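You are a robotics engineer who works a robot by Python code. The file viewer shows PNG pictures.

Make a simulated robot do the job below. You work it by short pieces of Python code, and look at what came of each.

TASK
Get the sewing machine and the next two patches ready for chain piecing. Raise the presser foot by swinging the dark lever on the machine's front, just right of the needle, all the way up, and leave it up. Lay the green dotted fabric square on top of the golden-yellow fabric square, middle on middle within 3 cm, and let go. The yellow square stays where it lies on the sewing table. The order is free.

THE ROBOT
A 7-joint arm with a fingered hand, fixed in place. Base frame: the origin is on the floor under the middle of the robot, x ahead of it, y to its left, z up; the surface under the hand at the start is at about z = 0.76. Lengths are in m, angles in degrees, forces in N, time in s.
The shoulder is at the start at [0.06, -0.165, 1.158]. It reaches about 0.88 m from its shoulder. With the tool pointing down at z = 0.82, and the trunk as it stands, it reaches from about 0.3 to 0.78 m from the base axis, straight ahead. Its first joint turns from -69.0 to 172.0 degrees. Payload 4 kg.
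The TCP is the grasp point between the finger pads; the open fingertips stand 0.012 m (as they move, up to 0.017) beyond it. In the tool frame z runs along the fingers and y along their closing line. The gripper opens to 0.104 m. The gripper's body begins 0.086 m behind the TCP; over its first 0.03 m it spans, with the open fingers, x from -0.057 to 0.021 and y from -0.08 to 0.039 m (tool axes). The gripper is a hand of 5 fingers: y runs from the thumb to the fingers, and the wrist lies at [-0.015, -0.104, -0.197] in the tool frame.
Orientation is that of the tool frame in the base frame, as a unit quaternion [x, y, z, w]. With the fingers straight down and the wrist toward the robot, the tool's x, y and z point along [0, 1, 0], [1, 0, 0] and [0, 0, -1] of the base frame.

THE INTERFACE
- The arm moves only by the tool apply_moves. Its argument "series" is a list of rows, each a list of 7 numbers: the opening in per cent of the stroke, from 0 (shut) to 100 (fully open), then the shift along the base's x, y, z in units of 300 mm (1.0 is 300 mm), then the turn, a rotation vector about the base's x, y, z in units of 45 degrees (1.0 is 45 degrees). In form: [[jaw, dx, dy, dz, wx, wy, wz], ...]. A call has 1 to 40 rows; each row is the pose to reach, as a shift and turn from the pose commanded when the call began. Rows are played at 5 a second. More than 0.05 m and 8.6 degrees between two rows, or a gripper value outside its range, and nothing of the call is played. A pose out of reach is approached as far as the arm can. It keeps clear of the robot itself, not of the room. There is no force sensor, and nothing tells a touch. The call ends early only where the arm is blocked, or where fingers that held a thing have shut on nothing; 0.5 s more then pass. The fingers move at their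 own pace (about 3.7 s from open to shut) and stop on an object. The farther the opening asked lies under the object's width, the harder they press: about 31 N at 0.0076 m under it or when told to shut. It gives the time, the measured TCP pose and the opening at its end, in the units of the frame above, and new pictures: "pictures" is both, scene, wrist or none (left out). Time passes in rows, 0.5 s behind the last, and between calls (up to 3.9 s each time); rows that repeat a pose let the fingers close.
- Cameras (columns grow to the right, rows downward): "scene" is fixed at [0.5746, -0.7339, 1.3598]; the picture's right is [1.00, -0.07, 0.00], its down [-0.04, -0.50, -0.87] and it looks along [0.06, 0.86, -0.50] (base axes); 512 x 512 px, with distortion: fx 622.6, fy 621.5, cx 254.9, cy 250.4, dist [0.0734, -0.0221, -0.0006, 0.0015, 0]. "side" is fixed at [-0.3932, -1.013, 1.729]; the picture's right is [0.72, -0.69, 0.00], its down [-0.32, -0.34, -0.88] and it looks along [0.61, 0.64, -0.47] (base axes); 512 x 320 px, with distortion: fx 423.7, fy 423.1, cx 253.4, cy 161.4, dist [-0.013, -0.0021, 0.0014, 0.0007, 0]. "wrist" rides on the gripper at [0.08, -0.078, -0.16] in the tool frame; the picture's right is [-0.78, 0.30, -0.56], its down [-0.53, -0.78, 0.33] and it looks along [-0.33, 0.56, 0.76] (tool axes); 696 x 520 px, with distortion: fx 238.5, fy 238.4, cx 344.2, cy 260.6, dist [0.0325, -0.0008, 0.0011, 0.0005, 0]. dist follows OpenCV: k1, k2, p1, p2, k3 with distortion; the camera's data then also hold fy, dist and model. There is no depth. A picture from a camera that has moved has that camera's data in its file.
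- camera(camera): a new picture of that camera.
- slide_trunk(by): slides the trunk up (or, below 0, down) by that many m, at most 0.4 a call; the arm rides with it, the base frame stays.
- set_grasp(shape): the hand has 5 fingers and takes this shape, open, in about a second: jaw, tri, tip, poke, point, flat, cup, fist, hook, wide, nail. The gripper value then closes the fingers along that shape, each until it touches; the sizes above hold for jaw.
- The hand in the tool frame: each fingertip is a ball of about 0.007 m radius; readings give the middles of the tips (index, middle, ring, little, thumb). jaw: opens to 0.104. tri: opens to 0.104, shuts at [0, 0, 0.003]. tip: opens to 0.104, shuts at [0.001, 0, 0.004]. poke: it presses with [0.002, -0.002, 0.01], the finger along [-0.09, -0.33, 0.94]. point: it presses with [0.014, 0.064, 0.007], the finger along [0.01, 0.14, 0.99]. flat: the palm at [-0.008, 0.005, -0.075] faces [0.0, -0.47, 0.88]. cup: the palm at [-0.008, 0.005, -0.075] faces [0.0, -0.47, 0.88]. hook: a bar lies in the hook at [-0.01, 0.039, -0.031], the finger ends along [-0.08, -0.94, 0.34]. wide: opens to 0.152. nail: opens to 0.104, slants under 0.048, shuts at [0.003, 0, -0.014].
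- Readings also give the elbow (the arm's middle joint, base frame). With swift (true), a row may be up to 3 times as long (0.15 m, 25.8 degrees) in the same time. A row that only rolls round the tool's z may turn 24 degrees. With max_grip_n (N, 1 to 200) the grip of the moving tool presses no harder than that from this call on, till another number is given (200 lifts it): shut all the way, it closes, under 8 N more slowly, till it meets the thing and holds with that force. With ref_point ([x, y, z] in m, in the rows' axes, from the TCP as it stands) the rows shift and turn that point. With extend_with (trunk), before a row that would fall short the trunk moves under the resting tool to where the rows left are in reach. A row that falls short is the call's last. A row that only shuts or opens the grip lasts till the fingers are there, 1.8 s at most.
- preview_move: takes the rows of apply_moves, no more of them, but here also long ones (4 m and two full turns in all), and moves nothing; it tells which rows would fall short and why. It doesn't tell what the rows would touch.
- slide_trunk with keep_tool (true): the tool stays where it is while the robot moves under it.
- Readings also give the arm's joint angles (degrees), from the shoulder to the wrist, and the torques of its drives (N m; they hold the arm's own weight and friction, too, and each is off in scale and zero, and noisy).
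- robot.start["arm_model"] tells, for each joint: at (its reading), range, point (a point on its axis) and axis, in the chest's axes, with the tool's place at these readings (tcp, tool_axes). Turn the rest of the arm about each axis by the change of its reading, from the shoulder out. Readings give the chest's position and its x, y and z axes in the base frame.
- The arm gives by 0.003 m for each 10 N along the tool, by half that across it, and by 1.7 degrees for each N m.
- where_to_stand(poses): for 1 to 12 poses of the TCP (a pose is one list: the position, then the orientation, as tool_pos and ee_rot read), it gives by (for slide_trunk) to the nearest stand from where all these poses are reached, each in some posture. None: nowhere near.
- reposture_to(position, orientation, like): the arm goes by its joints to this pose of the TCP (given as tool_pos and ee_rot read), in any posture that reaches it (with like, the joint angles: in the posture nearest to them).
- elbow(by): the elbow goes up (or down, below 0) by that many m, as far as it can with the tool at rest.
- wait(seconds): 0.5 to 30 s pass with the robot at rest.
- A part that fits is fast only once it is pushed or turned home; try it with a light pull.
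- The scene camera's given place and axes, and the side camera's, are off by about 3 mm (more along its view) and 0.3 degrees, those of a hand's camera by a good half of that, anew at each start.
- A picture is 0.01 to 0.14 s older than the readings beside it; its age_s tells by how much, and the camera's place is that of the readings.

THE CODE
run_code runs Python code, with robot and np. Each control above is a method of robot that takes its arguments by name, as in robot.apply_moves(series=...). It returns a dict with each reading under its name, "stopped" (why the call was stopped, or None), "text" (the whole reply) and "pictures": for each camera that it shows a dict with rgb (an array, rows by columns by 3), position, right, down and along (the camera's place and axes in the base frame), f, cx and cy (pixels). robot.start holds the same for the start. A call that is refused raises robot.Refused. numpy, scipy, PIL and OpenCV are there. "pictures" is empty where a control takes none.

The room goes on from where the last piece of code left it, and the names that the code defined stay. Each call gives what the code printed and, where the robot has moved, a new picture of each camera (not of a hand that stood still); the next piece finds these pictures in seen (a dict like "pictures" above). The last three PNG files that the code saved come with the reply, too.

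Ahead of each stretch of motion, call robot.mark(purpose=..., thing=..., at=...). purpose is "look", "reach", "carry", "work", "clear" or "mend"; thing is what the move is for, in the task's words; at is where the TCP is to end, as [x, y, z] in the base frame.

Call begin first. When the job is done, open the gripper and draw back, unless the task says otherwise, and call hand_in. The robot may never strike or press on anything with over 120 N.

Request:
begin()

```text
The code runs in /workdir/runs/start0.
t: 0.0
tool_pos: [0.6211, 0.0696, 1.0986]
ee_rot: [0.707, 0.708, 0.0, -0.001]
finger_gap: 0.1038
shape: jaw
fingertips: [[0.0059, 0.0578, 0.0027], [-0.0107, 0.059, 0.0035], [-0.028, 0.0595, 0.0], [-0.043, 0.0573, -0.0194], [-0.0005, -0.0586, 0.0018]]
joint angles: [100.9, 14.3, -81.0, 82.3, -115.4, 88.6, -113.8]
joint torques: [19.79, -0.36, 6.78, -2.13, -0.84, -0.44, -0.09]
elbow: [0.3859, -0.2296, 1.2224]
trunk travel left (down, up): [-0.653, 0.257]
chest position: [0.0046, -0.0016, 1.1582]
chest axes: [[1.0, 0.0004, -0.0032], [-0.0004, 1.0, 0.0012], [0.0032, -0.0012, 1.0]]
at 0 s; pictures: scene, wrist, side
```

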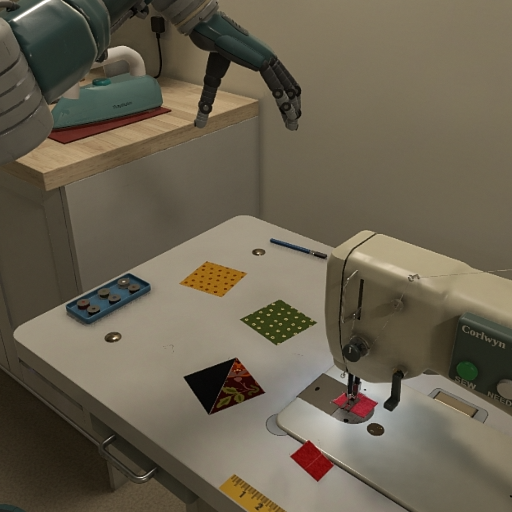

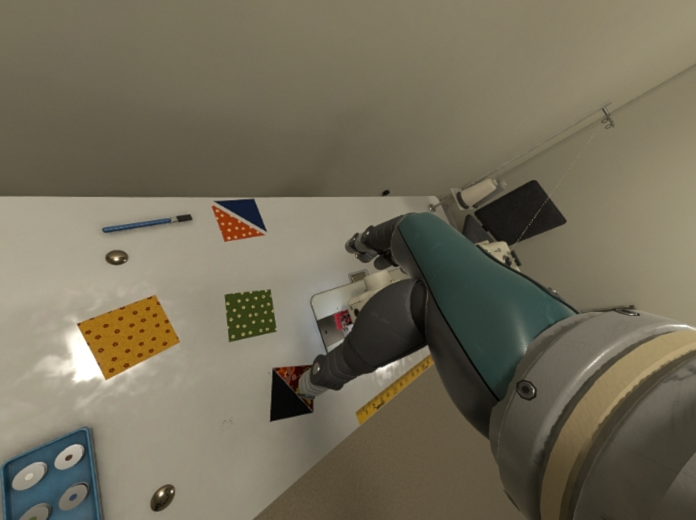

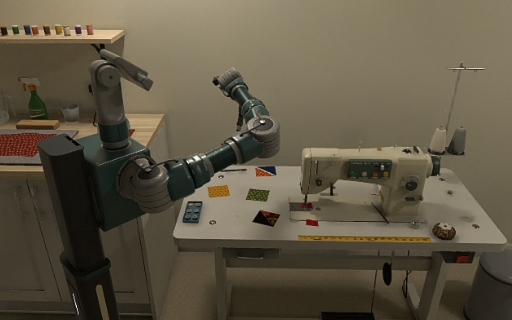

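```python
import cv2, json
from PIL import Image
from scipy.spatial.transform import Rotation as R
S=robot.start
print({k:(v if k not in('pictures','text') else None) for k,v in S.items()})
for k,p in S['pictures'].items():
    print(k,{a:(b if a!='rgb' else b.shape) for a,b in p.items()})
def crop(p,box,name,sc=4):
    im=Image.fromarray(p['rgb'] if isinstance(p,dict) else p).crop(box)
    im=im.resize((im.width*sc,im.height*sc),Image.BICUBIC); im.save(name)
P0=S['pictures']
crop(P0['scene'],(290,310,450,470),'a.png',6)
crop(P0['scene'],(160,230,340,380),'b.png',6)
crop(P0['side'],(180,130,400,260),'c.png',5)
```

```text
{'stopped': None, 'text': None, 't': 0.0, 'tool_pos': [0.6211, 0.0696, 1.0986], 'ee_rot': [0.707, 0.708, 0.0, -0.001], 'finger_gap': 0.1038, 'shape': 'jaw', 'fingertips': [[0.0059, 0.0578, 0.0027], [-0.0107, 0.059, 0.0035], [-0.028, 0.0595, 0.0], [-0.043, 0.0573, -0.0194], [-0.0005, -0.0586, 0.0018]], 'joint angles': [100.9, 14.3, -81.0, 82.3, -115.4, 88.6, -113.8], 'joint torques': [19.79, -0.36, 6.78, -2.13, -0.84, -0.44, -0.09], 'elbow': [0.3859, -0.2296, 1.2224], 'trunk travel left (down, up)': [-0.653, 0.257], 'chest position': [0.0046, -0.0016, 1.1582], 'chest axes': [[1.0, 0.0004, -0.0032], [-0.0004, 1.0, 0.0012], [0.0032, -0.0012, 1.0]], 'pictures': None, 'arm_model': {'at': [100.85, 14.29, -80.96, 82.3, -115.42, 88.55, -113.75], 'range': [[-66.0, 170.0], [-23.0, 147.0], [-147.0, 147.0], [2.0, 144.0], [-164.0, 164.0], [-115.0, 115.0], [-172.0, 172.0]], 'point': [[0.0562, -0.0936, 0.0002], [0.0562, -0.1636, 0.0003], [0.1533, -0.1888, 0.0192], [0.3838, -0.2283, 0.0675], [0.4364, -0.142, 0.0934], [0.5092, 0.0572, 0.1419], [0.5425, 0.0572, 0.0982]], 'axis': [[0.0, -1.0, 0.0012], [0.1915, -0.0012, -0.9815], [0.9511, -0.2466, 0.1858], [-0.2272, -0.1511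, 0.9621], [0.3347, 0.9156, 0.2228], [-0.7285, 0.4014, -0.5552], [0.606, -0.0004, -0.7955]], 'slides': [False, False, False, False, False, False, False], 'tcp': [0.6147, 0.0721, -0.0548], 'tool_axes': [[-0.001, 1.0, -0.0012], [1.0, 0.001, 0.0053], [0.0053, -0.0012, -1.0]]}}
scene {'position': array([ 0.5746, -0.7339,  1.3598]), 'right': array([ 0.9975, -0.0707,  0.    ]), 'down': array([-0.0355, -0.5002, -0.8652]), 'along': array([ 0.0612,  0.863 , -0.5014]), 'f': 622.6, 'cx': 254.9, 'cy': 250.4, 'fy': 621.5, 'dist': array([ 0.0734, -0.0221, -0.0006,  0.0015,  0.    ]), 'model': 'radial', 'age_s': 0.116, 'rgb': (512, 512, 3)}
wrist {'position': array([0.5441, 0.1491, 1.2585]), 'right': array([ 0.2974, -0.7761,  0.5561]), 'down': array([-0.7765, -0.5355, -0.3321]), 'along': array([ 0.5556, -0.3329, -0.7619]), 'f': 238.5, 'cx': 344.2, 'cy': 260.6, 'fy': 238.4, 'dist': array([ 0.0325, -0.0008,  0.0011,  0.0005,  0.    ]), 'model': 'radial', 'age_s': 0.126, 'rgb': (520, 696, 3)}
side {'position': array([-0.3932, -1.013 ,  1.729 ]), 'right': array([ 0.7241, -0.6897,  0.    ]), 'down': array([-0.3227, -0.3387, -0.8838]), 'along': array([ 0.6096,  0.64  , -0.4678]), 'f': 423.7, 'cx': 253.4, 'cy': 161.4, 'fy': 423.1, 'dist': array([-0.013 , -0.0021,  0.0014,  0.0007,  0.    ]), 'model': 'radial', 'age_s': 0.127, 'rgb': (320, 512, 3)}
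at 0 s; pictures: a.png, b.png, c.png
```

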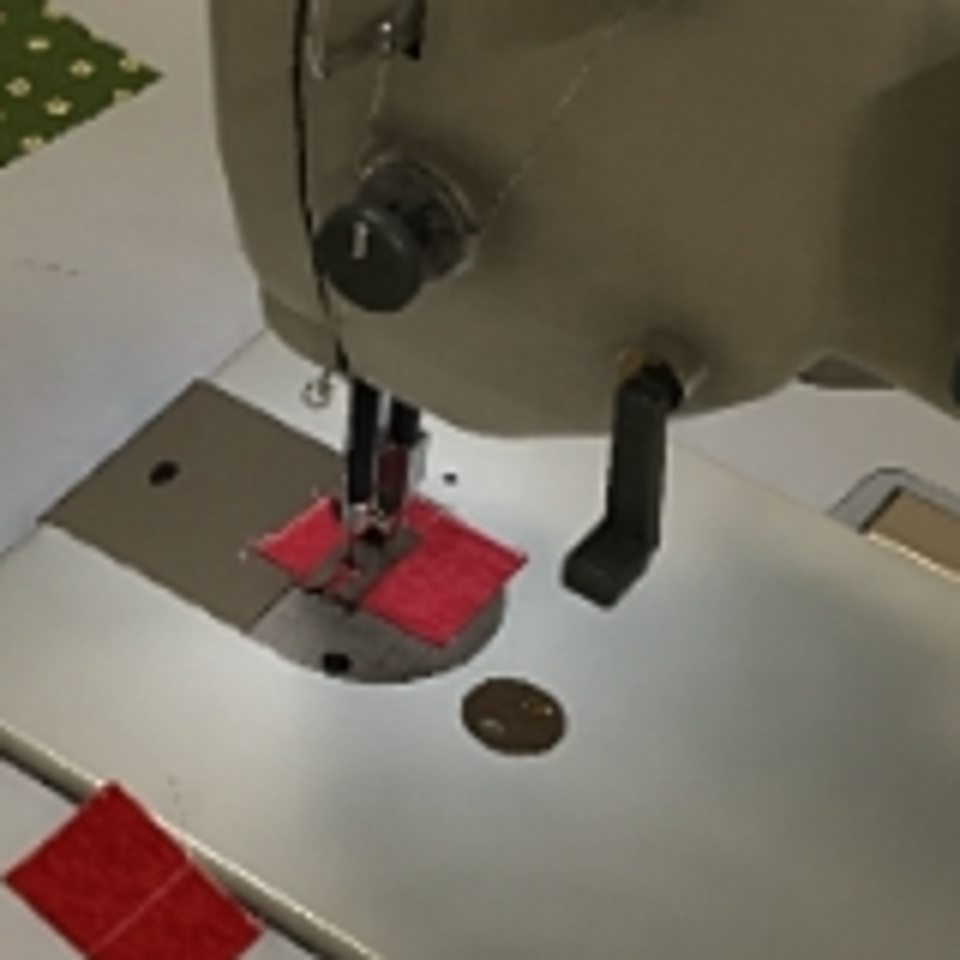

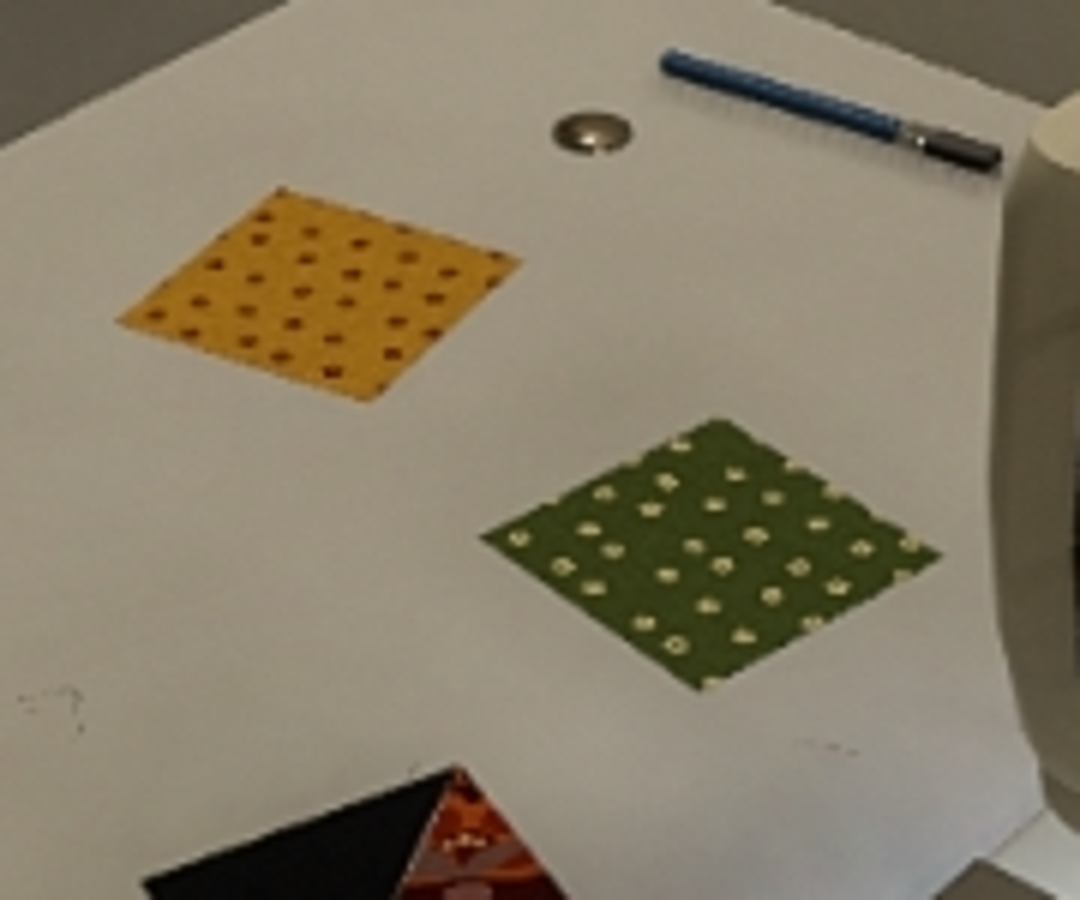

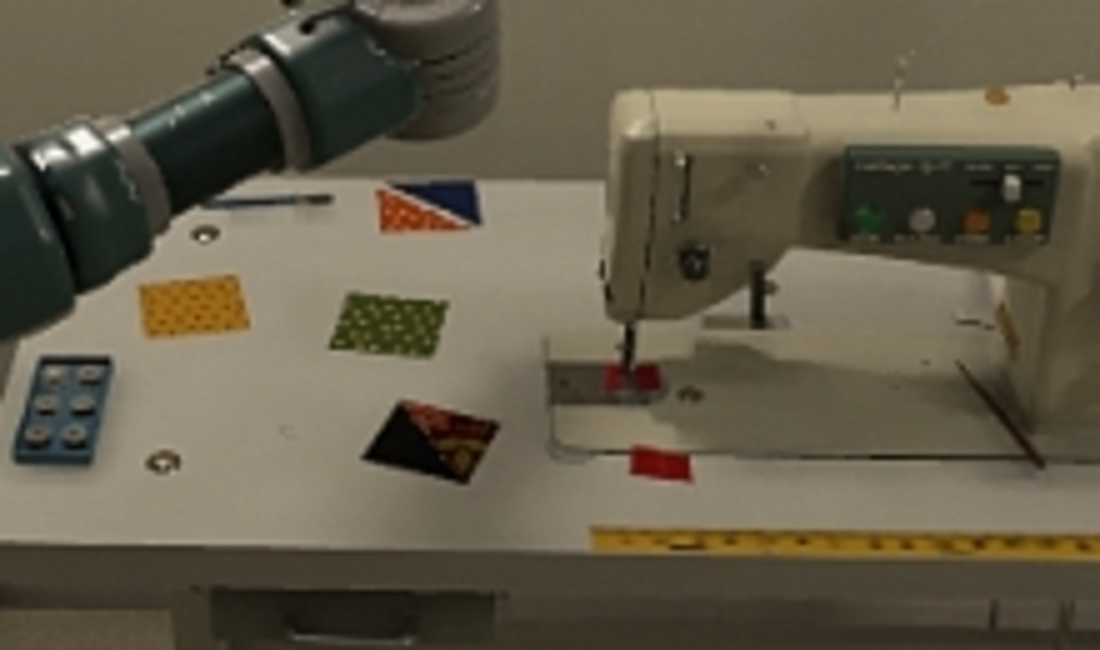

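```python
def Kd(p): return np.array([[p['f'],0,p['cx']],[0,p.get('fy',p['f']),p['cy']],[0,0,1.]]), np.array(p['dist'],float)
def Rc(p):
    M=np.array([p['right'],p['down'],p['along']],float).T
    u,s,vt=np.linalg.svd(M); return u@vt
def ray(p,uv):
    K,d=Kd(p); n=cv2.undistortPointsIter(np.array([[uv]],float),K,d,None,None,(3,100,1e-10))[0,0]
    v=Rc(p)@np.array([n[0],n[1],1]); return np.array(p['position'],float), v/np.linalg.norm(v)
def onz(p,uv,z):
    o,v=ray(p,uv); return o+v*(z-o[2])/v[2]
def proj(p,X):
    X=np.atleast_2d(X).astype(float); K,d=Kd(p)
    Xc=(X-p['position'])@Rc(p)
    return cv2.projectPoints(Xc,np.zeros(3),np.zeros(3),K,d)[0][:,0]
def tri(*obs):
    A=np.zeros((3,3));b=np.zeros(3);rs=[]
    for p,uv in obs:
        o,v=ray(p,uv);M=np.eye(3)-np.outer(v,v);A+=M;b+=M@o;rs.append((M,o))
    X=np.linalg.solve(A,b); return X,[float(np.linalg.norm(M@(X-o))) for M,o in rs]
def avg(cam,n=8):
    ps=[robot.camera(camera=cam)['pictures'][cam] for i in range(n)]
    q=dict(ps[0]); q['rgb']=np.mean([p['rgb'].astype(float) for p in ps],0).round().astype(np.uint8); return q
np.set_printoptions(precision=4,suppress=True)
A0={c:avg(c,4) for c in('scene','side','wrist')}
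print([np.abs(A0[c]['rgb'].astype(float)-P0[c]['rgb']).mean() for c in A0])
crop(A0['wrist'],(60,260,300,400),'a.png',5)
crop(A0['side'],(290,160,360,230),'b.png',14)
crop(A0['scene'],(365,355,425,420),'c.png',14)
```

```text
[np.float64(0.6478118896484375), np.float64(0.6495992024739583), np.float64(1.6729866637194224)]
at 0 s; pictures: a.png, b.png, c.png
```

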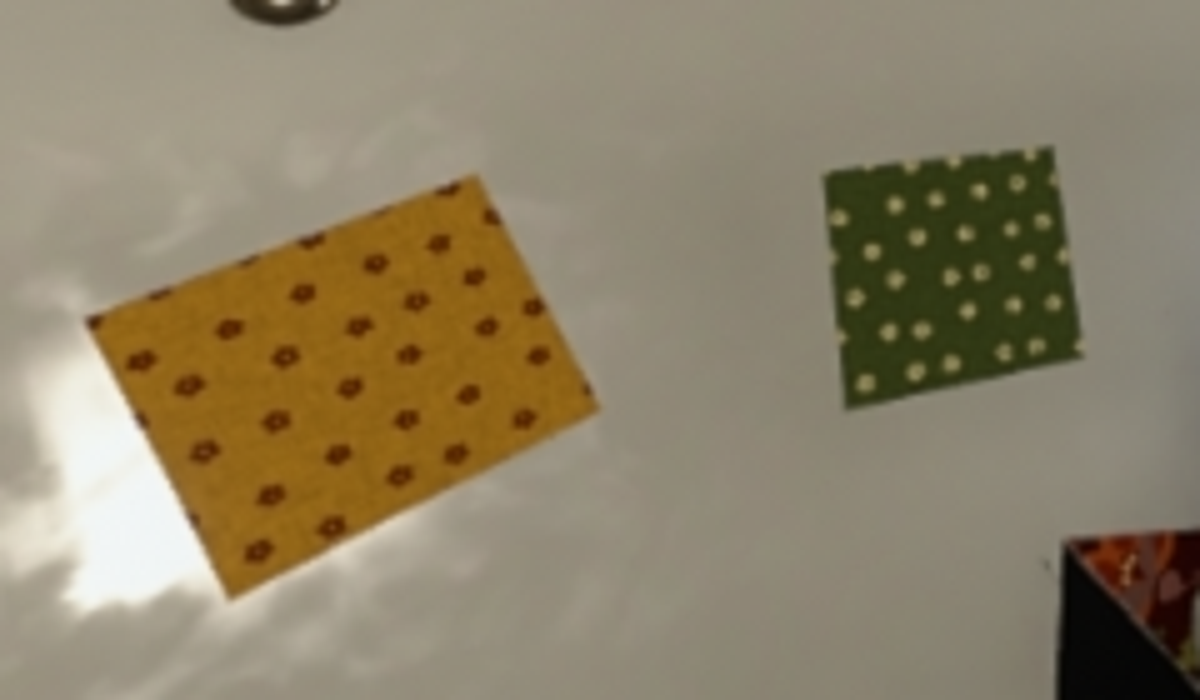

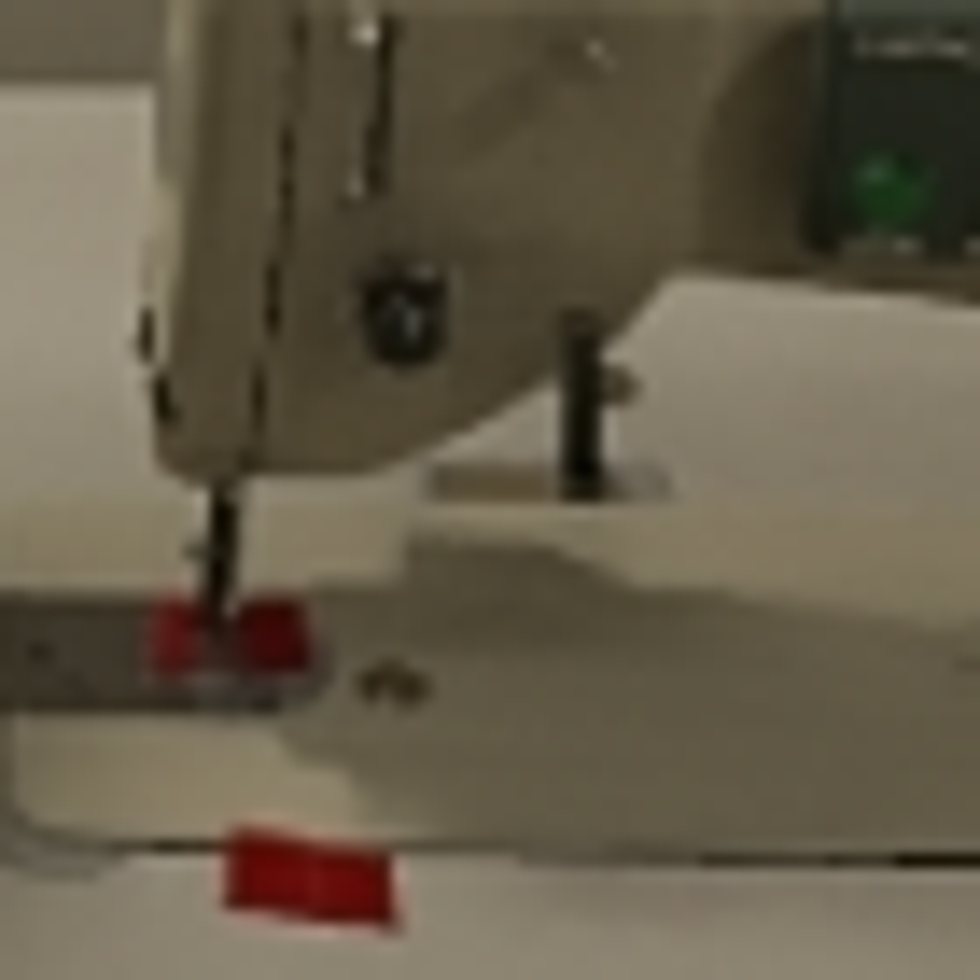

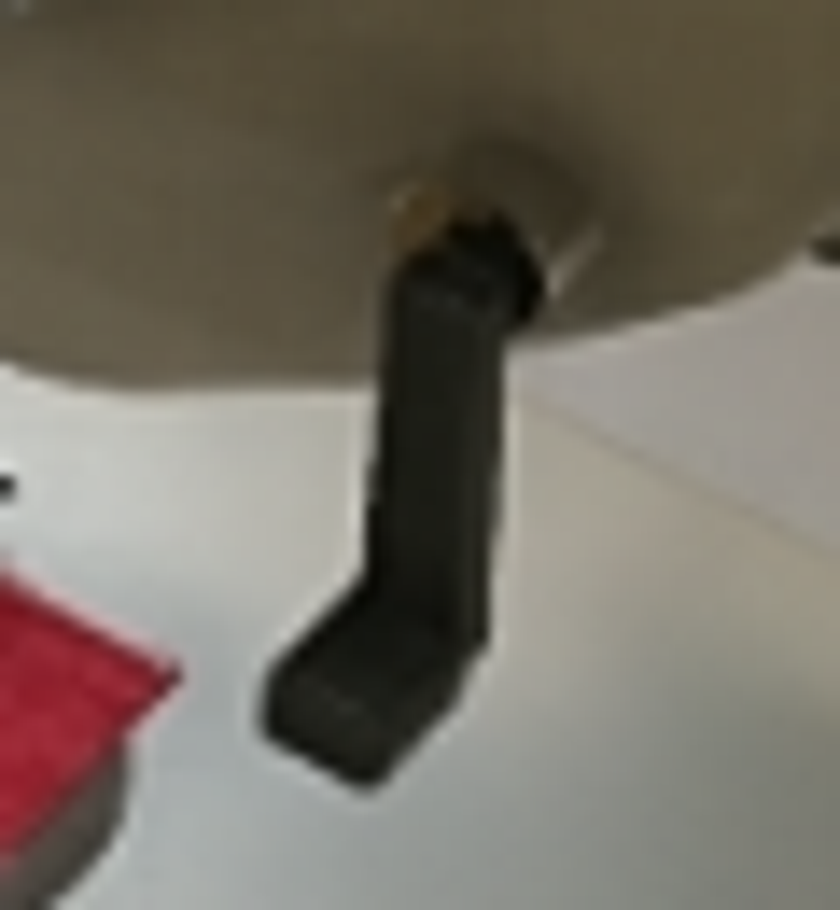

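```python
def px(o,sc,X,Y): return (o[0]+X/sc-.5,o[1]+Y/sc-.5)
sc_=lambda X,Y:px((160,230),6,X,Y); wr=lambda X,Y:px((60,260),5,X,Y); sd=lambda X,Y:px((180,130),5,X,Y)
Yc=[(sc_(281,186),wr(85,319),sd(138,284)),(sc_(524,260),wr(477,173),sd(238,275)),(sc_(372,404),wr(601,408),sd(250,328)),(sc_(114,321),wr(231,602),sd(145,338))]
Gc=[(sc_(720,415),wr(823,174),sd(349,291)),(sc_(944,555),wr(1053,146),sd(450,299)),(sc_(702,692),wr(1085,356),sd(434,358)),(sc_(478,537),wr(846,410),sd(329,349))]
out={}
for n,C in(('Y',Yc),('G',Gc)):
    L=[]
    for a,b,c in C:
        X,e=tri((A0['scene'],a),(A0['wrist'],b),(A0['side'],c)); X2,e2=tri((A0['scene'],a),(A0['wrist'],b)); print(n,X,np.round(e,4),X2,np.round(e2,4)); L.append(X2)
    L=np.array(L); out[n]=L; print(L.mean(0),np.linalg.norm(L-np.roll(L,1,0),axis=1),[np.degrees(np.arctan2(*(L[i]-L[i-1])[1::-1])) for i in range(4)])
s2=lambda X,Y:px((365,355),14,X,Y); d2=lambda X,Y:px((290,160),14,X,Y); s3=lambda X,Y:px((290,310),6,X,Y)
for n,a,b in [('lever top front',s2(440,290),d2(580,340)),('paddle end',s2(318,735),d2(581,485)),('knob',s3(368,258),d2(403,325)),('brass',s3(513,716),d2(393,685)),('green btn',(466,370),d2(890,195)),('hole',s3(163,472),d2(40,652)),('red1',s3(113,782),d2(232,825)),('red2',s3(3,878),d2(220,908)),('red3',s3(262,930),d2(390,848))]:
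    print(n,tri((A0['scene'],a),(A0['side'],b)))
for uv in [(180,238),(300,240),(480,243),(260,165.5),(440,167)]: print(onz(A0['side'],uv,.76))
for uv in [(17,340),(200,497),(250,215),(320,241)]: print(onz(A0['scene'],uv,.76))
for uv in [(5,196),(200,196),(420,196)]: print(onz(A0['wrist'],uv,.76))
crop(A0['scene'],(300,210,512,450),'a.png',5)
crop(A0['side'],(270,50,512,280),'b.png',5)
crop(A0['wrist'],(290,230,420,380),'c.png',7)
```

```text
Y [0.5563 0.2771 0.7593] [0.0049 0.001  0.0044] [0.5559 0.2788 0.7532] [0.0015 0.0015]
Y [0.6302 0.2286 0.7591] [0.0051 0.0015 0.0043] [0.6303 0.2295 0.7536] [0.0023 0.0023]
Y [0.5817 0.1554 0.7585] [0.0049 0.0012 0.0046] [0.5817 0.1554 0.7531] [0.0017 0.0017]
Y [0.5068 0.2034 0.7591] [0.005  0.0013 0.0048] [0.5062 0.2039 0.7533] [0.0015 0.0015]
[0.5685 0.2169 0.7533] [0.0899 0.0892 0.0887 0.0897] [np.float64(56.41117483166088), np.float64(-33.509160847721496), np.float64(-123.26937523972971), np.float64(147.27981760225475)]
G [0.6802 0.1393 0.7609] [0.0049 0.0008 0.0043] [0.6804 0.1396 0.7557] [0.0018 0.0018]
G [0.7335 0.0689 0.7614] [0.0052 0.0011 0.0044] [0.7337 0.0689 0.7566] [0.0023 0.0023]
G [0.6626 0.0163 0.7594] [0.004  0.0017 0.0032] [0.6629 0.0154 0.7562] [0.0021 0.0021]
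G [0.6093 0.0873 0.7586] [0.0041 0.0018 0.0032] [0.6093 0.0869 0.7551] [0.0023 0.0023]
[0.6716 0.0777 0.7559] [0.0885 0.0886 0.0887 0.0893] [np.float64(36.59860240473439), np.float64(-52.9962395809748), np.float64(-142.9577795190488), np.float64(126.86538348397919)]
lever top front (array([ 0.7641, -0.2236,  0.9046]), [0.003742823391203935, 0.0037428233912037293])
paddle end (array([ 0.7554, -0.2342,  0.868 ]), [0.0030070024754902643, 0.0030070024754902135])
knob (array([ 0.7195, -0.1974,  0.9165]), [0.003491964146183764, 0.0034919641461838213])
brass (array([ 0.7672, -0.1692,  0.7661]), [0.0024320237746949295, 0.0024320237746949737])
green btn (array([ 0.8095, -0.2835,  0.9586]), [0.0015551595944871897, 0.0015551595944872788])
hole (array([ 0.7056, -0.0895,  0.766 ]), [0.003422186996055482, 0.0034221869960555035])
red1 (array([ 0.6801, -0.1827,  0.7671]), [0.0025071957600069318, 0.002507195760006931])
red2 (array([ 0.6552, -0.2001,  0.7607]), [0.002710756132399565, 0.002710756132399347])
red3 (array([ 0.7043, -0.2196,  0.7656]), [0.003513450289791195, 0.0035134502897912895])
[0.2637 0.0647 0.76  ]
[ 0.5717 -0.2444  0.76  ]
[ 1.0269 -0.7023  0.76  ]
[0.8633 0.2603 0.76  ]
[ 1.4765 -0.3432  0.76  ]
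[0.2661 0.0515 0.76  ]
[ 0.5461 -0.2542  0.76  ]
[0.648  0.4494 0.76  ]
[0.7783 0.3262 0.76  ]
[0.6685 0.4468 0.76  ]
[0.8348 0.2851 0.76  ]
[ 1.4065 -0.2864  0.76  ]
at 0 s; pictures: a.png, b.png, c.png
```

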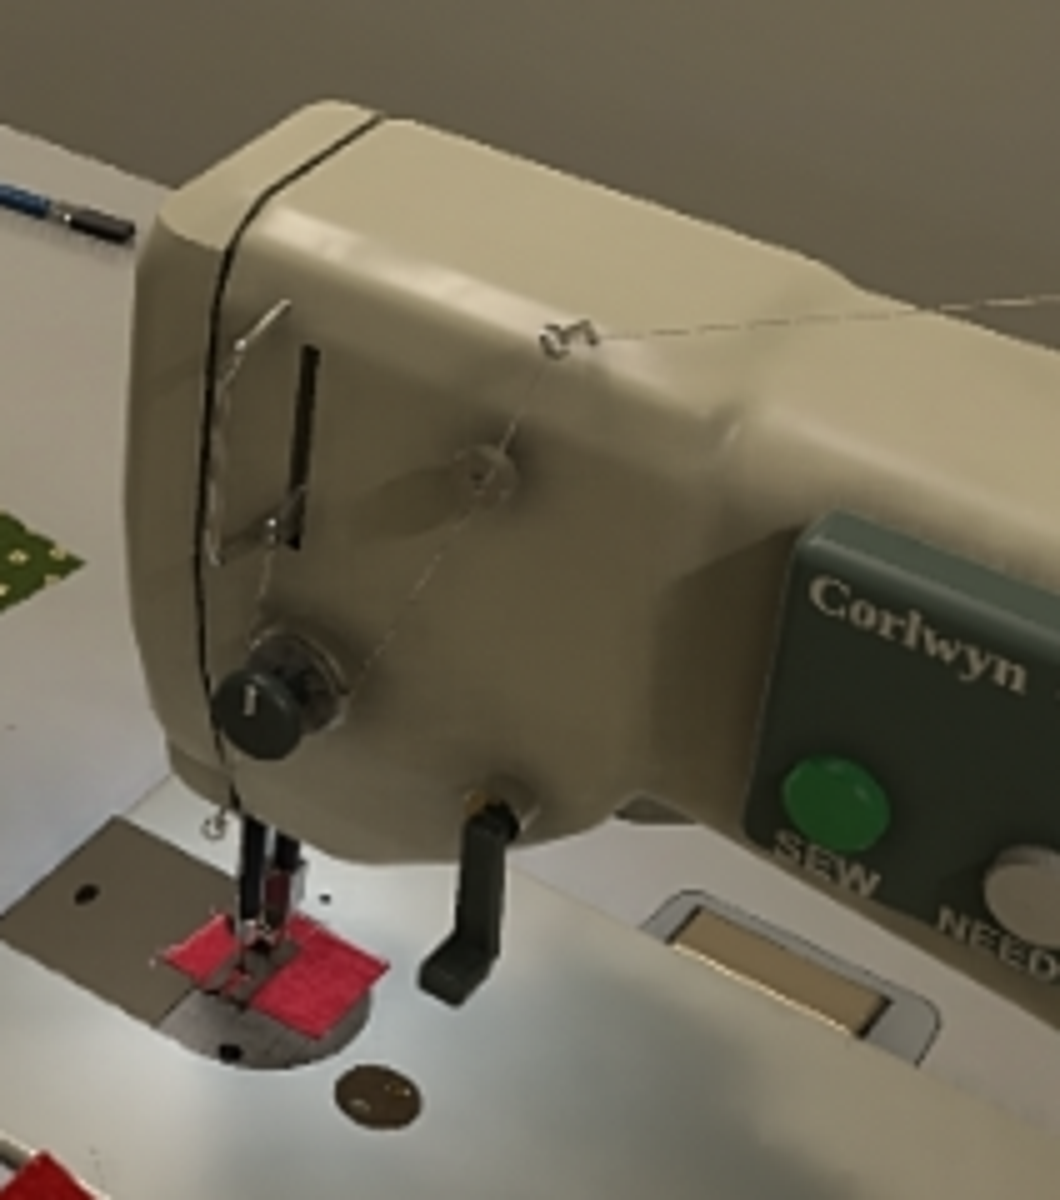

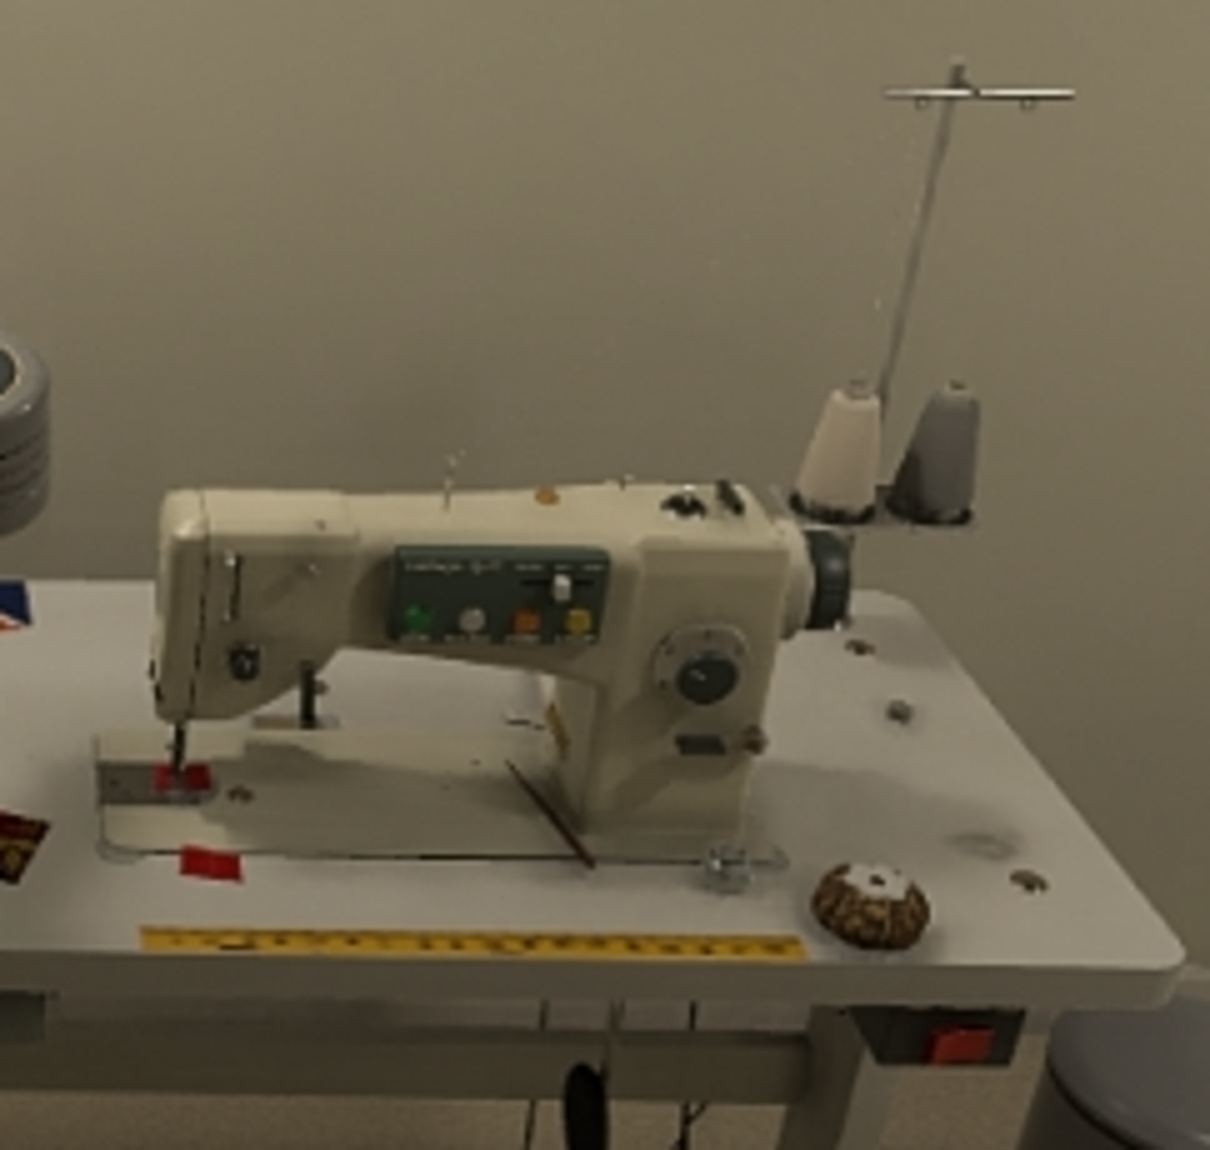

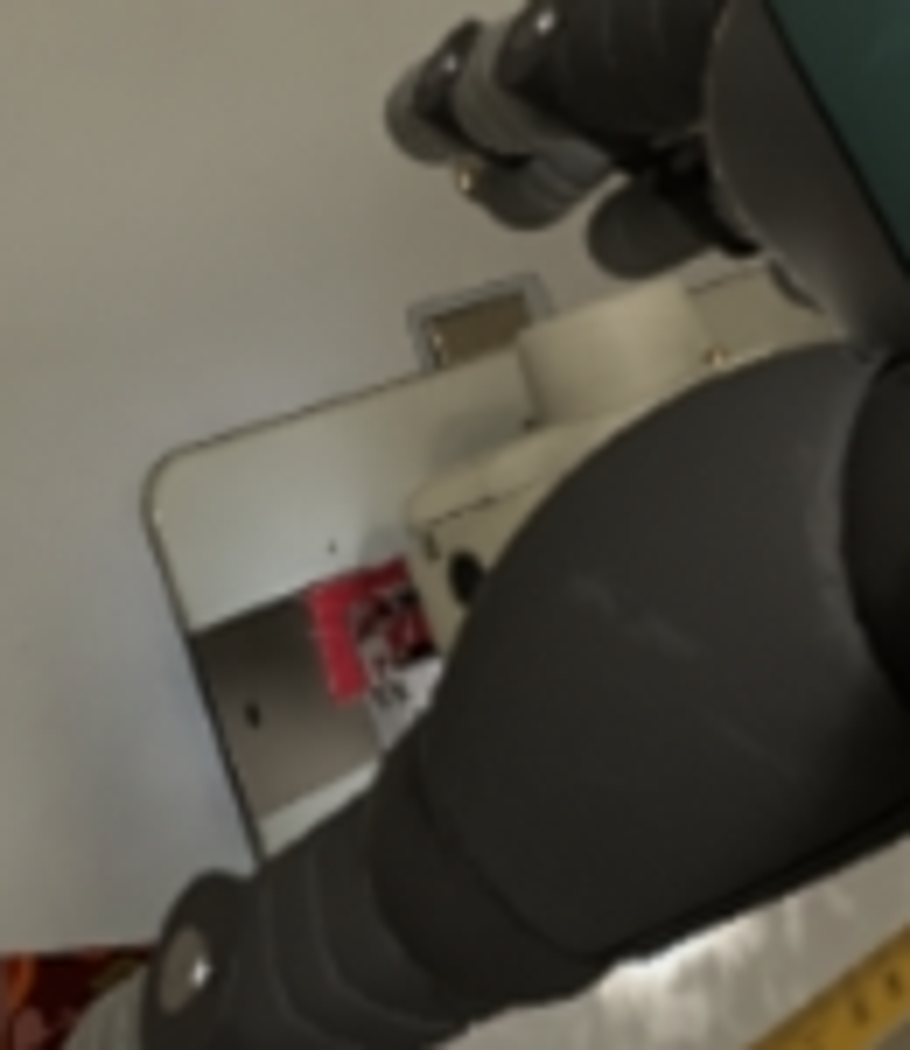

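```python
from scipy.spatial.transform import Slerp
cmd={'p':np.array(S['tool_pos']),'R':R.from_quat(S['ee_rot']),'j':100.}
Rdown=R.from_matrix(np.array([[0,1,0],[1,0,0],[0,0,-1.]]).T)
def Rz(a): return R.from_euler('z',a,degrees=True)
def rows(poses):
    return [[float(j)]+list((np.array(p)-cmd['p'])/.3)+list(np.degrees((Rr*cmd['R'].inv()).as_rotvec())/45) for j,p,Rr in poses]
log=[]
def show(r):
    for k in('t','stopped','tool_pos','ee_rot','finger_gap','fingertips','joint angles','joint torques','elbow','chest position'): print(k,r.get(k))
def play(poses,**kw):
    r=robot.apply_moves(series=rows(poses),**kw); log.append(r)
    cmd['j'],cmd['p'],cmd['R']=poses[-1][0],np.array(poses[-1][1],float),poses[-1][2]
    show(r); print('cmd',cmd['p'],'err',np.array(r['tool_pos'])-cmd['p'],np.degrees((R.from_quat(r['ee_rot'])*cmd['R'].inv()).as_rotvec())); return r
def ease(t): return t*t*(3-2*t)
def seg(a,b,n,f=ease):
    sl=Slerp([0,1],R.concatenate([a[2],b[2]]))
    return [(a[0]+(b[0]-a[0])*s,np.array(a[1])+(np.array(b[1])-np.array(a[1]))*s,sl(s)) for s in [min(1,f((i+1)/n)) for i in range(n)]]
def cur(): return (cmd['j'],cmd['p'].copy(),cmd['R'])
G=np.array([.671,.077]);Y=np.array([.568,.216])
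ps=[(45,[*G,.83],Rz(37)*Rdown),(45,[*G,.77],Rz(37)*Rdown),(0,[*G,.84],Rz(37)*Rdown),(0,[*Y,.84],Rz(56.5)*Rdown),(0,[*Y,.77],Rz(56.5)*Rdown)]
print(robot.preview_move(series=rows(ps))['text'])
print(S['text'])
crop(A0['scene'],(150,0,330,150),'a.png',6)
Rt=R.from_quat(S['ee_rot']); tips=Rt.apply(S['fingertips'])+S['tool_pos']
print(proj(A0['scene'],tips),proj(A0['wrist'],tips))
```

```text
every row is in reach
fingertips at the last pose, as now bent (base frame): [[0.595, 0.269, 0.769], [0.609, 0.26, 0.768], [0.623, 0.251, 0.772], [0.635, 0.241, 0.791], [0.535, 0.168, 0.77]]
t: 0.0
tool_pos: [0.6211, 0.0696, 1.0986]
ee_rot: [0.707, 0.708, 0.0, -0.001]
finger_gap: 0.1038
shape: jaw
fingertips: [[0.0059, 0.0578, 0.0027], [-0.0107, 0.059, 0.0035], [-0.028, 0.0595, 0.0], [-0.043, 0.0573, -0.0194], [-0.0005, -0.0586, 0.0018]]
joint angles: [100.9, 14.3, -81.0, 82.3, -115.4, 88.6, -113.8]
joint torques: [19.79, -0.36, 6.78, -2.13, -0.84, -0.44, -0.09]
elbow: [0.3859, -0.2296, 1.2224]
trunk travel left (down, up): [-0.653, 0.257]
chest position: [0.0046, -0.0016, 1.1582]
chest axes: [[1.0, 0.0004, -0.0032], [-0.0004, 1.0, 0.0012], [0.0032, -0.0012, 1.0]]
[[289.8664 116.0997]
 [292.2602 120.6669]
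 [294.3845 122.3499]
 [294.6987 111.2419]
 [202.7311 118.8878]] [[351.344  248.5818]
 [364.3886 257.4473]
 [379.9724 265.3646]
 [405.2164 269.142 ]
 [310.742  384.4994]]
at 0 s; pictures: scene, wrist, side, a.png
```

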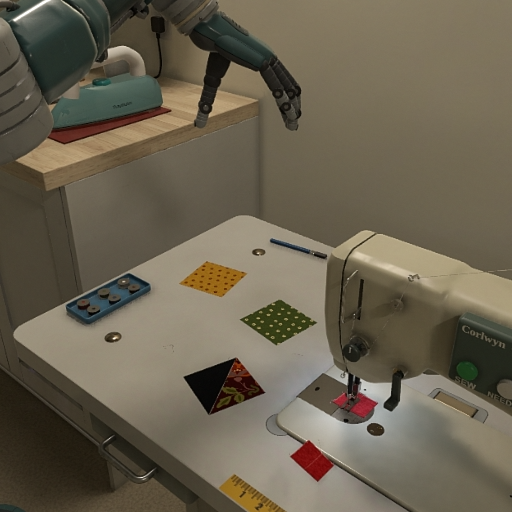

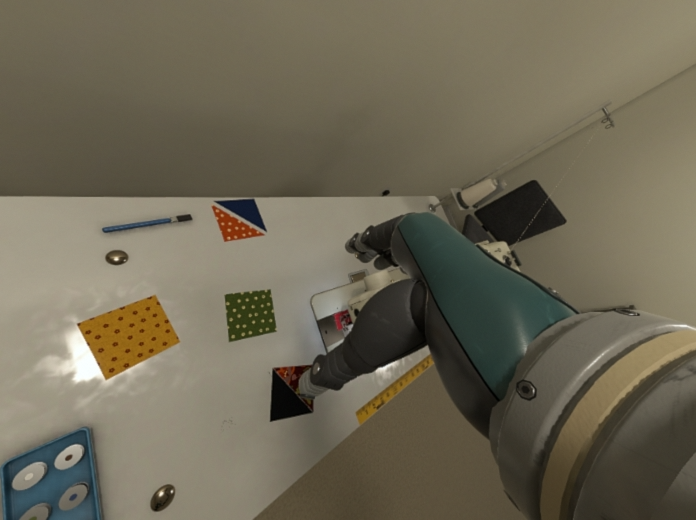

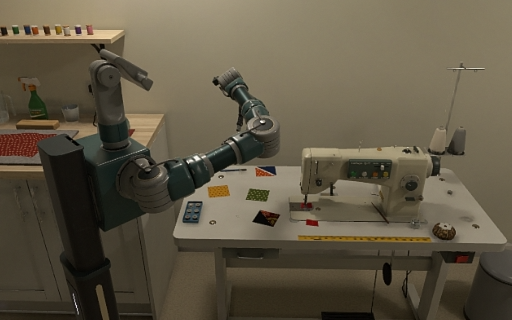

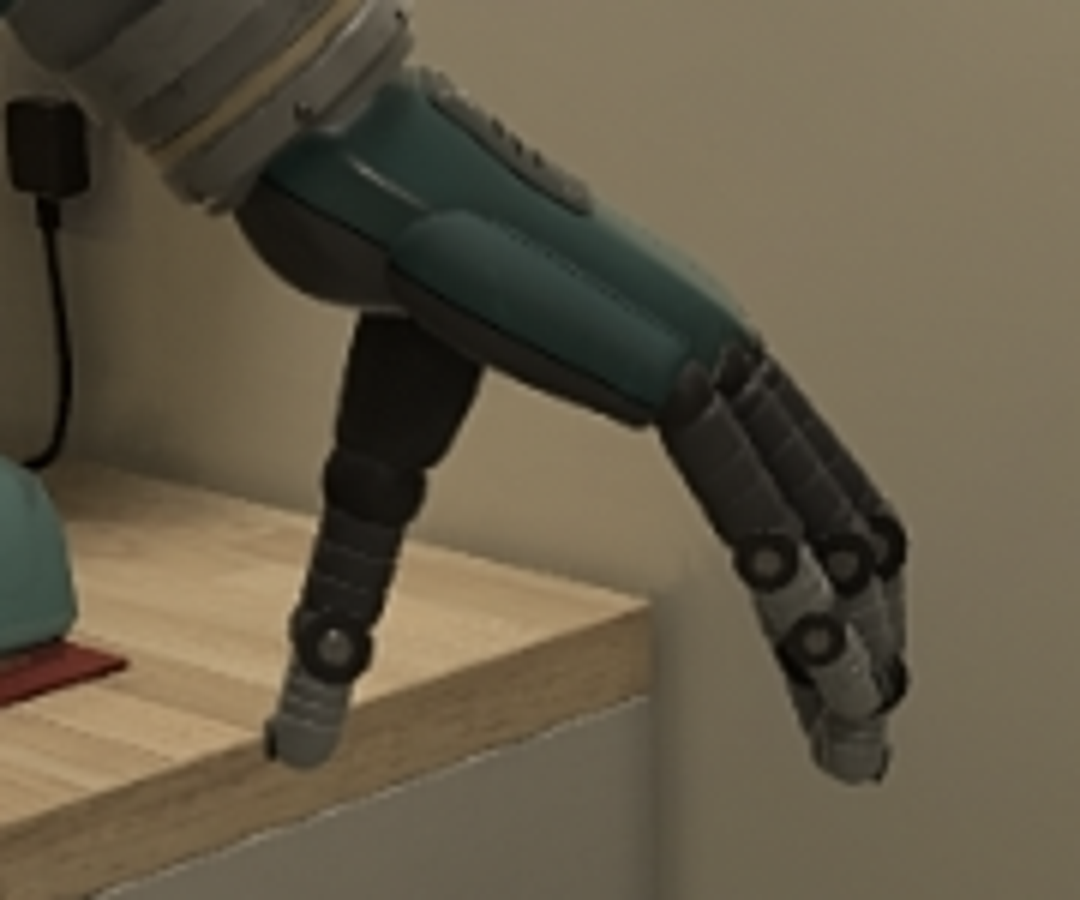

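```python
Rg=Rz(37)*Rdown
tgt=np.array([*G,.805])+Rg.apply([.002,0,0])
robot.mark(purpose='reach',thing='green dotted fabric square',at=[float(tgt[0]),float(tgt[1]),.775])
r=play(seg(cur(),(43,tgt,Rg),13))
A1={c:avg(c,3) for c in('scene','side','wrist')}
crop(A1['wrist'],(200,200,460,420),'a.png',4)
crop(A1['scene'],(220,250,340,360),'b.png',8)
```

```text
t 3.8
stopped None
tool_pos [0.6683, 0.0797, 0.8056]
ee_rot [0.446, 0.895, 0.001, 0.001]
finger_gap 0.0446
fingertips [[0.0058, 0.0276, 0.0045], [-0.0117, 0.0288, 0.004], [-0.0264, 0.0305, 0.0003], [-0.0435, 0.032, -0.012], [-0.001, -0.0305, 0.0021]]
joint angles [74.4, 14.1, -91.0, 64.8, -114.9, 43.9, -158.6]
joint torques [21.42, -1.66, 6.56, 0.11, -0.34, -0.75, -0.11]
elbow [0.3811, -0.2303, 1.0677]
chest position [0.0049, -0.0017, 1.1582]
cmd [0.6698 0.0786 0.805 ] err [-0.0015  0.0011  0.0006] [ 0.0514 -0.1537  0.0236]
at 4 s; pictures: scene, wrist, side, a.png, b.png
```

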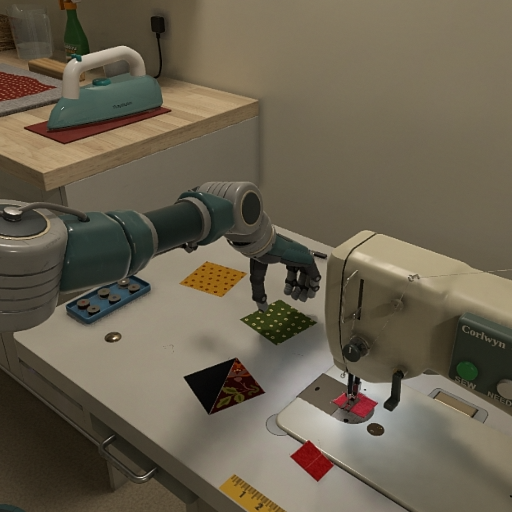

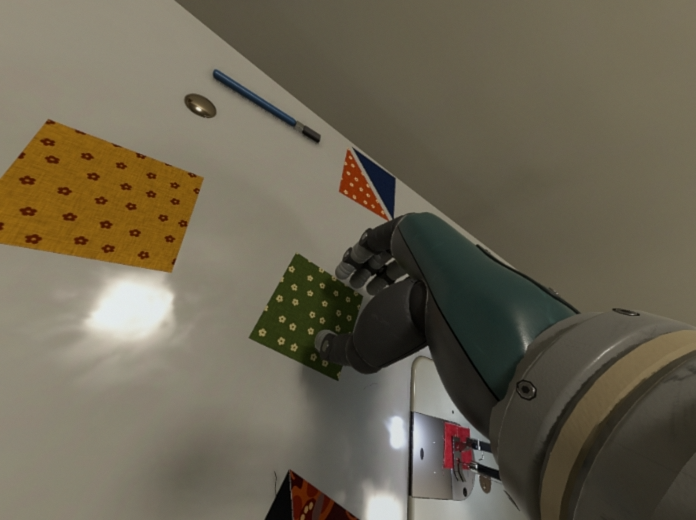

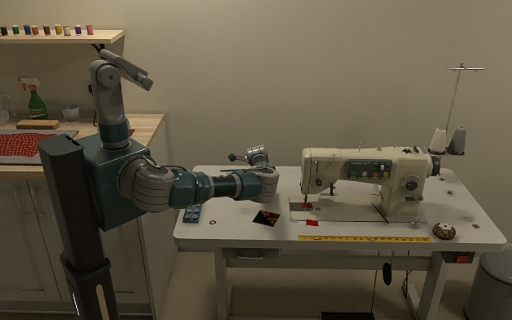

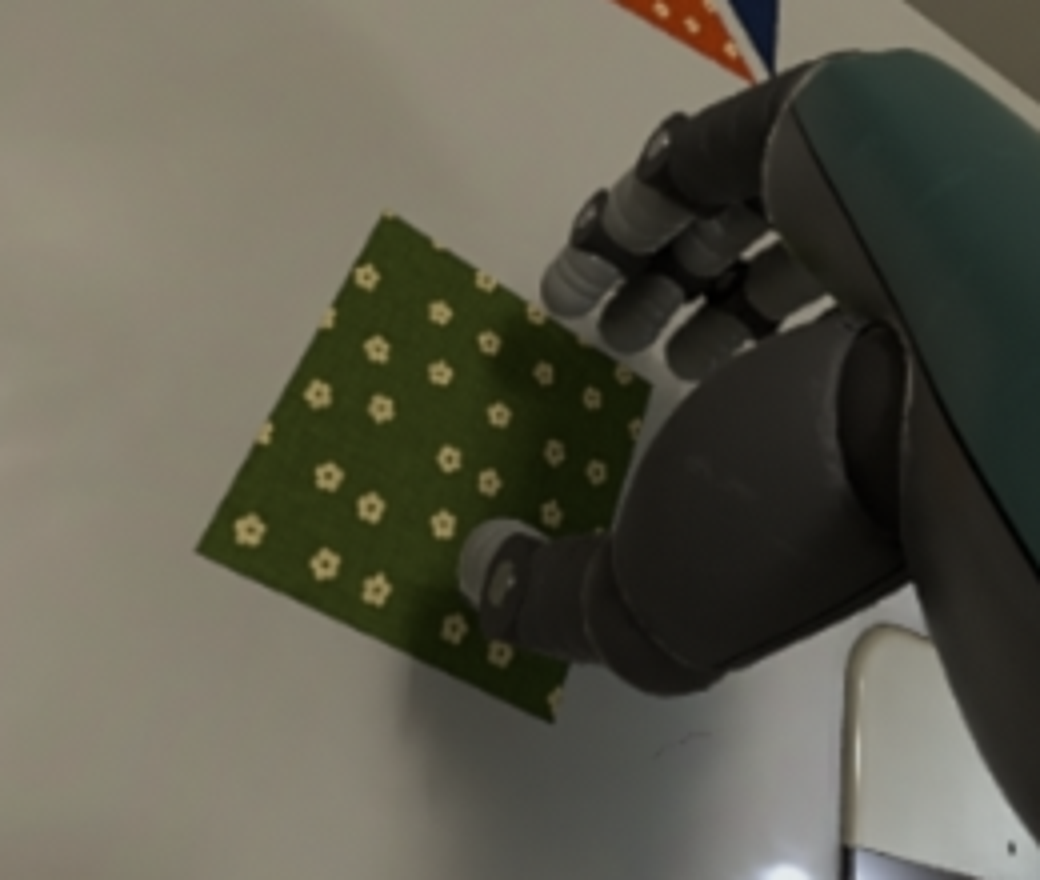

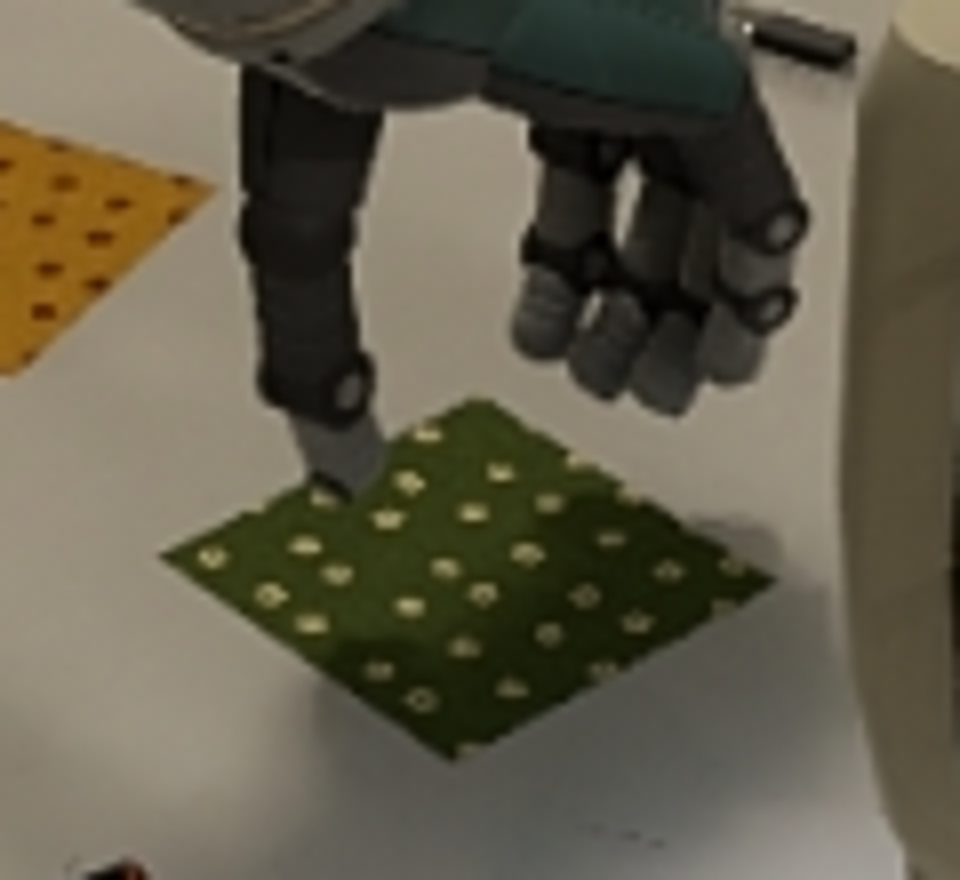

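```python
from scipy.optimize import least_squares
w1=lambda X,Y:px((200,200),4,X,Y); s1=lambda X,Y:px((220,250),8,X,Y)
obs=[] # (name, camkind, pic, uv, sigma)
for n,C in(('Y',Yc),('G',Gc)):
    for i,(a,b,c) in enumerate(C):
        obs+=[(n+str(i),'scene',A0['scene'],a,.4),(n+str(i),'wrist',A0['wrist'],b,.5),(n+str(i),'side',A0['side'],c,.5)]
for n,uv in [('G0',w1(386,209)),('G1',w1(653,385)),('G2',w1(553,724)),('G3',w1(194,550)),('Y0',(48.5,119)),('Y1',(203.5,177)),('Y2',(171.5,271.5))]:
    obs.append((n,'wrist',A1['wrist'],uv,.8))
for n,a,b in [('knob',s3(368,258),d2(403,325)),('brass',s3(513,716),d2(393,685)),('hole',s3(163,472),d2(40,652)),('red2',s3(3,878),d2(220,908))]:
    obs+=[(n,'scene',A0['scene'],a,.5),(n,'side',A0['side'],b,.6)]
obs+=[('hole','wrist',A1['wrist'],w1(1012,848),1e3),('hole','wrist',A0['wrist'],px((290,230),7,252,714),.6),('hole','wrist',A1['wrist'],(422,454),1.)]
def tipsof(r): return R.from_quat(r['ee_rot']).apply(r['fingertips'])+r['tool_pos']
T1=tipsof(log[0]);T0=tipsof(S)
s0=lambda X,Y:px((150,0),6,X,Y)
fixed=[(T1[0],'wrist',A1['wrist'],w1(574,285),1.5),(T1[1],'wrist',A1['wrist'],w1(630,322),1.5),(T1[4],'wrist',A1['wrist'],w1(498,560),1.5),
(T1[0],'scene',A1['scene'],s1(544,330),.8),(T1[4],'scene',A1['scene'],s1(348,465),.8),(T0[4],'scene',A0['scene'],s0(303,735),.8)]
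for X,k,p,uv,s in fixed: print(k,proj(p,X)[0],np.array(uv))
def corr(p,k,D=None):
    D=CAL if D is None else D
    d=D[k]; M=Rc(p); q=dict(p); q['position']=np.array(p['position'])+M@d[:3]
    M2=M@R.from_rotvec(d[3:]).as_matrix(); q['right'],q['down'],q['along']=M2.T; return q
def BA():
    names=sorted({o[0] for o in obs})
    X0=[tri(*[(o[2],o[3]) for o in obs if o[0]==n and o[4]<100])[0] for n in names]
    def un(x): return {k:x[6*i:6*i+6] for i,k in enumerate(('scene','side','wrist'))},x[18],dict(zip(names,x[19:].reshape(-1,3)))
    def f(x):
        D,zt,P=un(x); e=[]
        for n,k,p,uv,s in obs: e+=list((proj(corr(p,k,D),P[n])[0]-uv)/s)
        for X,k,p,uv,s in fixed: e+=list((proj(corr(p,k,D),X)[0]-uv)/s)
        for k in D:
            m=.55 if k=='wrist' else 1
            e+=list(D[k]/(m*np.array([.003,.003,.005,.005,.005,.005])))
        for n in names:
            if n[0] in'YG' and len(n)==2: e.append((P[n][2]-zt)/.0003)
        return np.array(e)
    s=least_squares(f,np.r_[np.zeros(18),.76,np.ravel(X0)],x_scale=.001,loss='soft_l1')
    D,zt,P=un(s.x); cov=np.linalg.inv(s.jac.T@s.jac)
    print('cost',s.cost,len(s.fun),'zt',zt,'+-',cov[18,18]**.5); return D,zt,P
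CAL,zt,PT=BA(); print(CAL); 
for n in PT: print(n,PT[n])
print(np.mean([PT['G%d'%i] for i in range(4)],0),np.mean([PT['Y%d'%i] for i in range(4)],0))
```

```text
wrist [340.7614 273.7669] [343.   270.75]
wrist [356.7636 282.627 ] [357. 280.]
wrist [325.5991 341.6972] [324.  339.5]
scene [287.6368 288.5213] [287.5  290.75]
scene [263.651  302.7229] [263.    307.625]
scene [202.7311 118.8878] [200. 122.]
cost 10.074735624814616 122 zt 0.7605798699935153 +- 0.0011585282037451447
{'scene': array([ 0.002 , -0.0014,  0.0001,  0.0028, -0.0004,  0.005 ]), 'side': array([ 0.0001,  0.0002,  0.0023, -0.002 ,  0.0004, -0.0008]), 'wrist': array([ 0.0002,  0.0013,  0.0004, -0.0025, -0.0002,  0.0001])}
G0 [0.6795 0.1388 0.7606]
G1 [0.7322 0.0682 0.7606]
G2 [0.6615 0.0153 0.7606]
G3 [0.6085 0.0865 0.7605]
Y0 [0.5558 0.2755 0.7606]
Y1 [0.6294 0.227  0.7606]
Y2 [0.581  0.1536 0.7605]
Y3 [0.5065 0.2019 0.7606]
brass [ 0.7682 -0.1672  0.7647]
hole [ 0.7064 -0.0884  0.7652]
knob [ 0.7209 -0.196   0.9145]
red2 [ 0.6559 -0.1982  0.7596]
[0.6704 0.0772 0.7606] [0.5682 0.2145 0.7606]
at 4 s; pictures: none, as the robot has not moved
```

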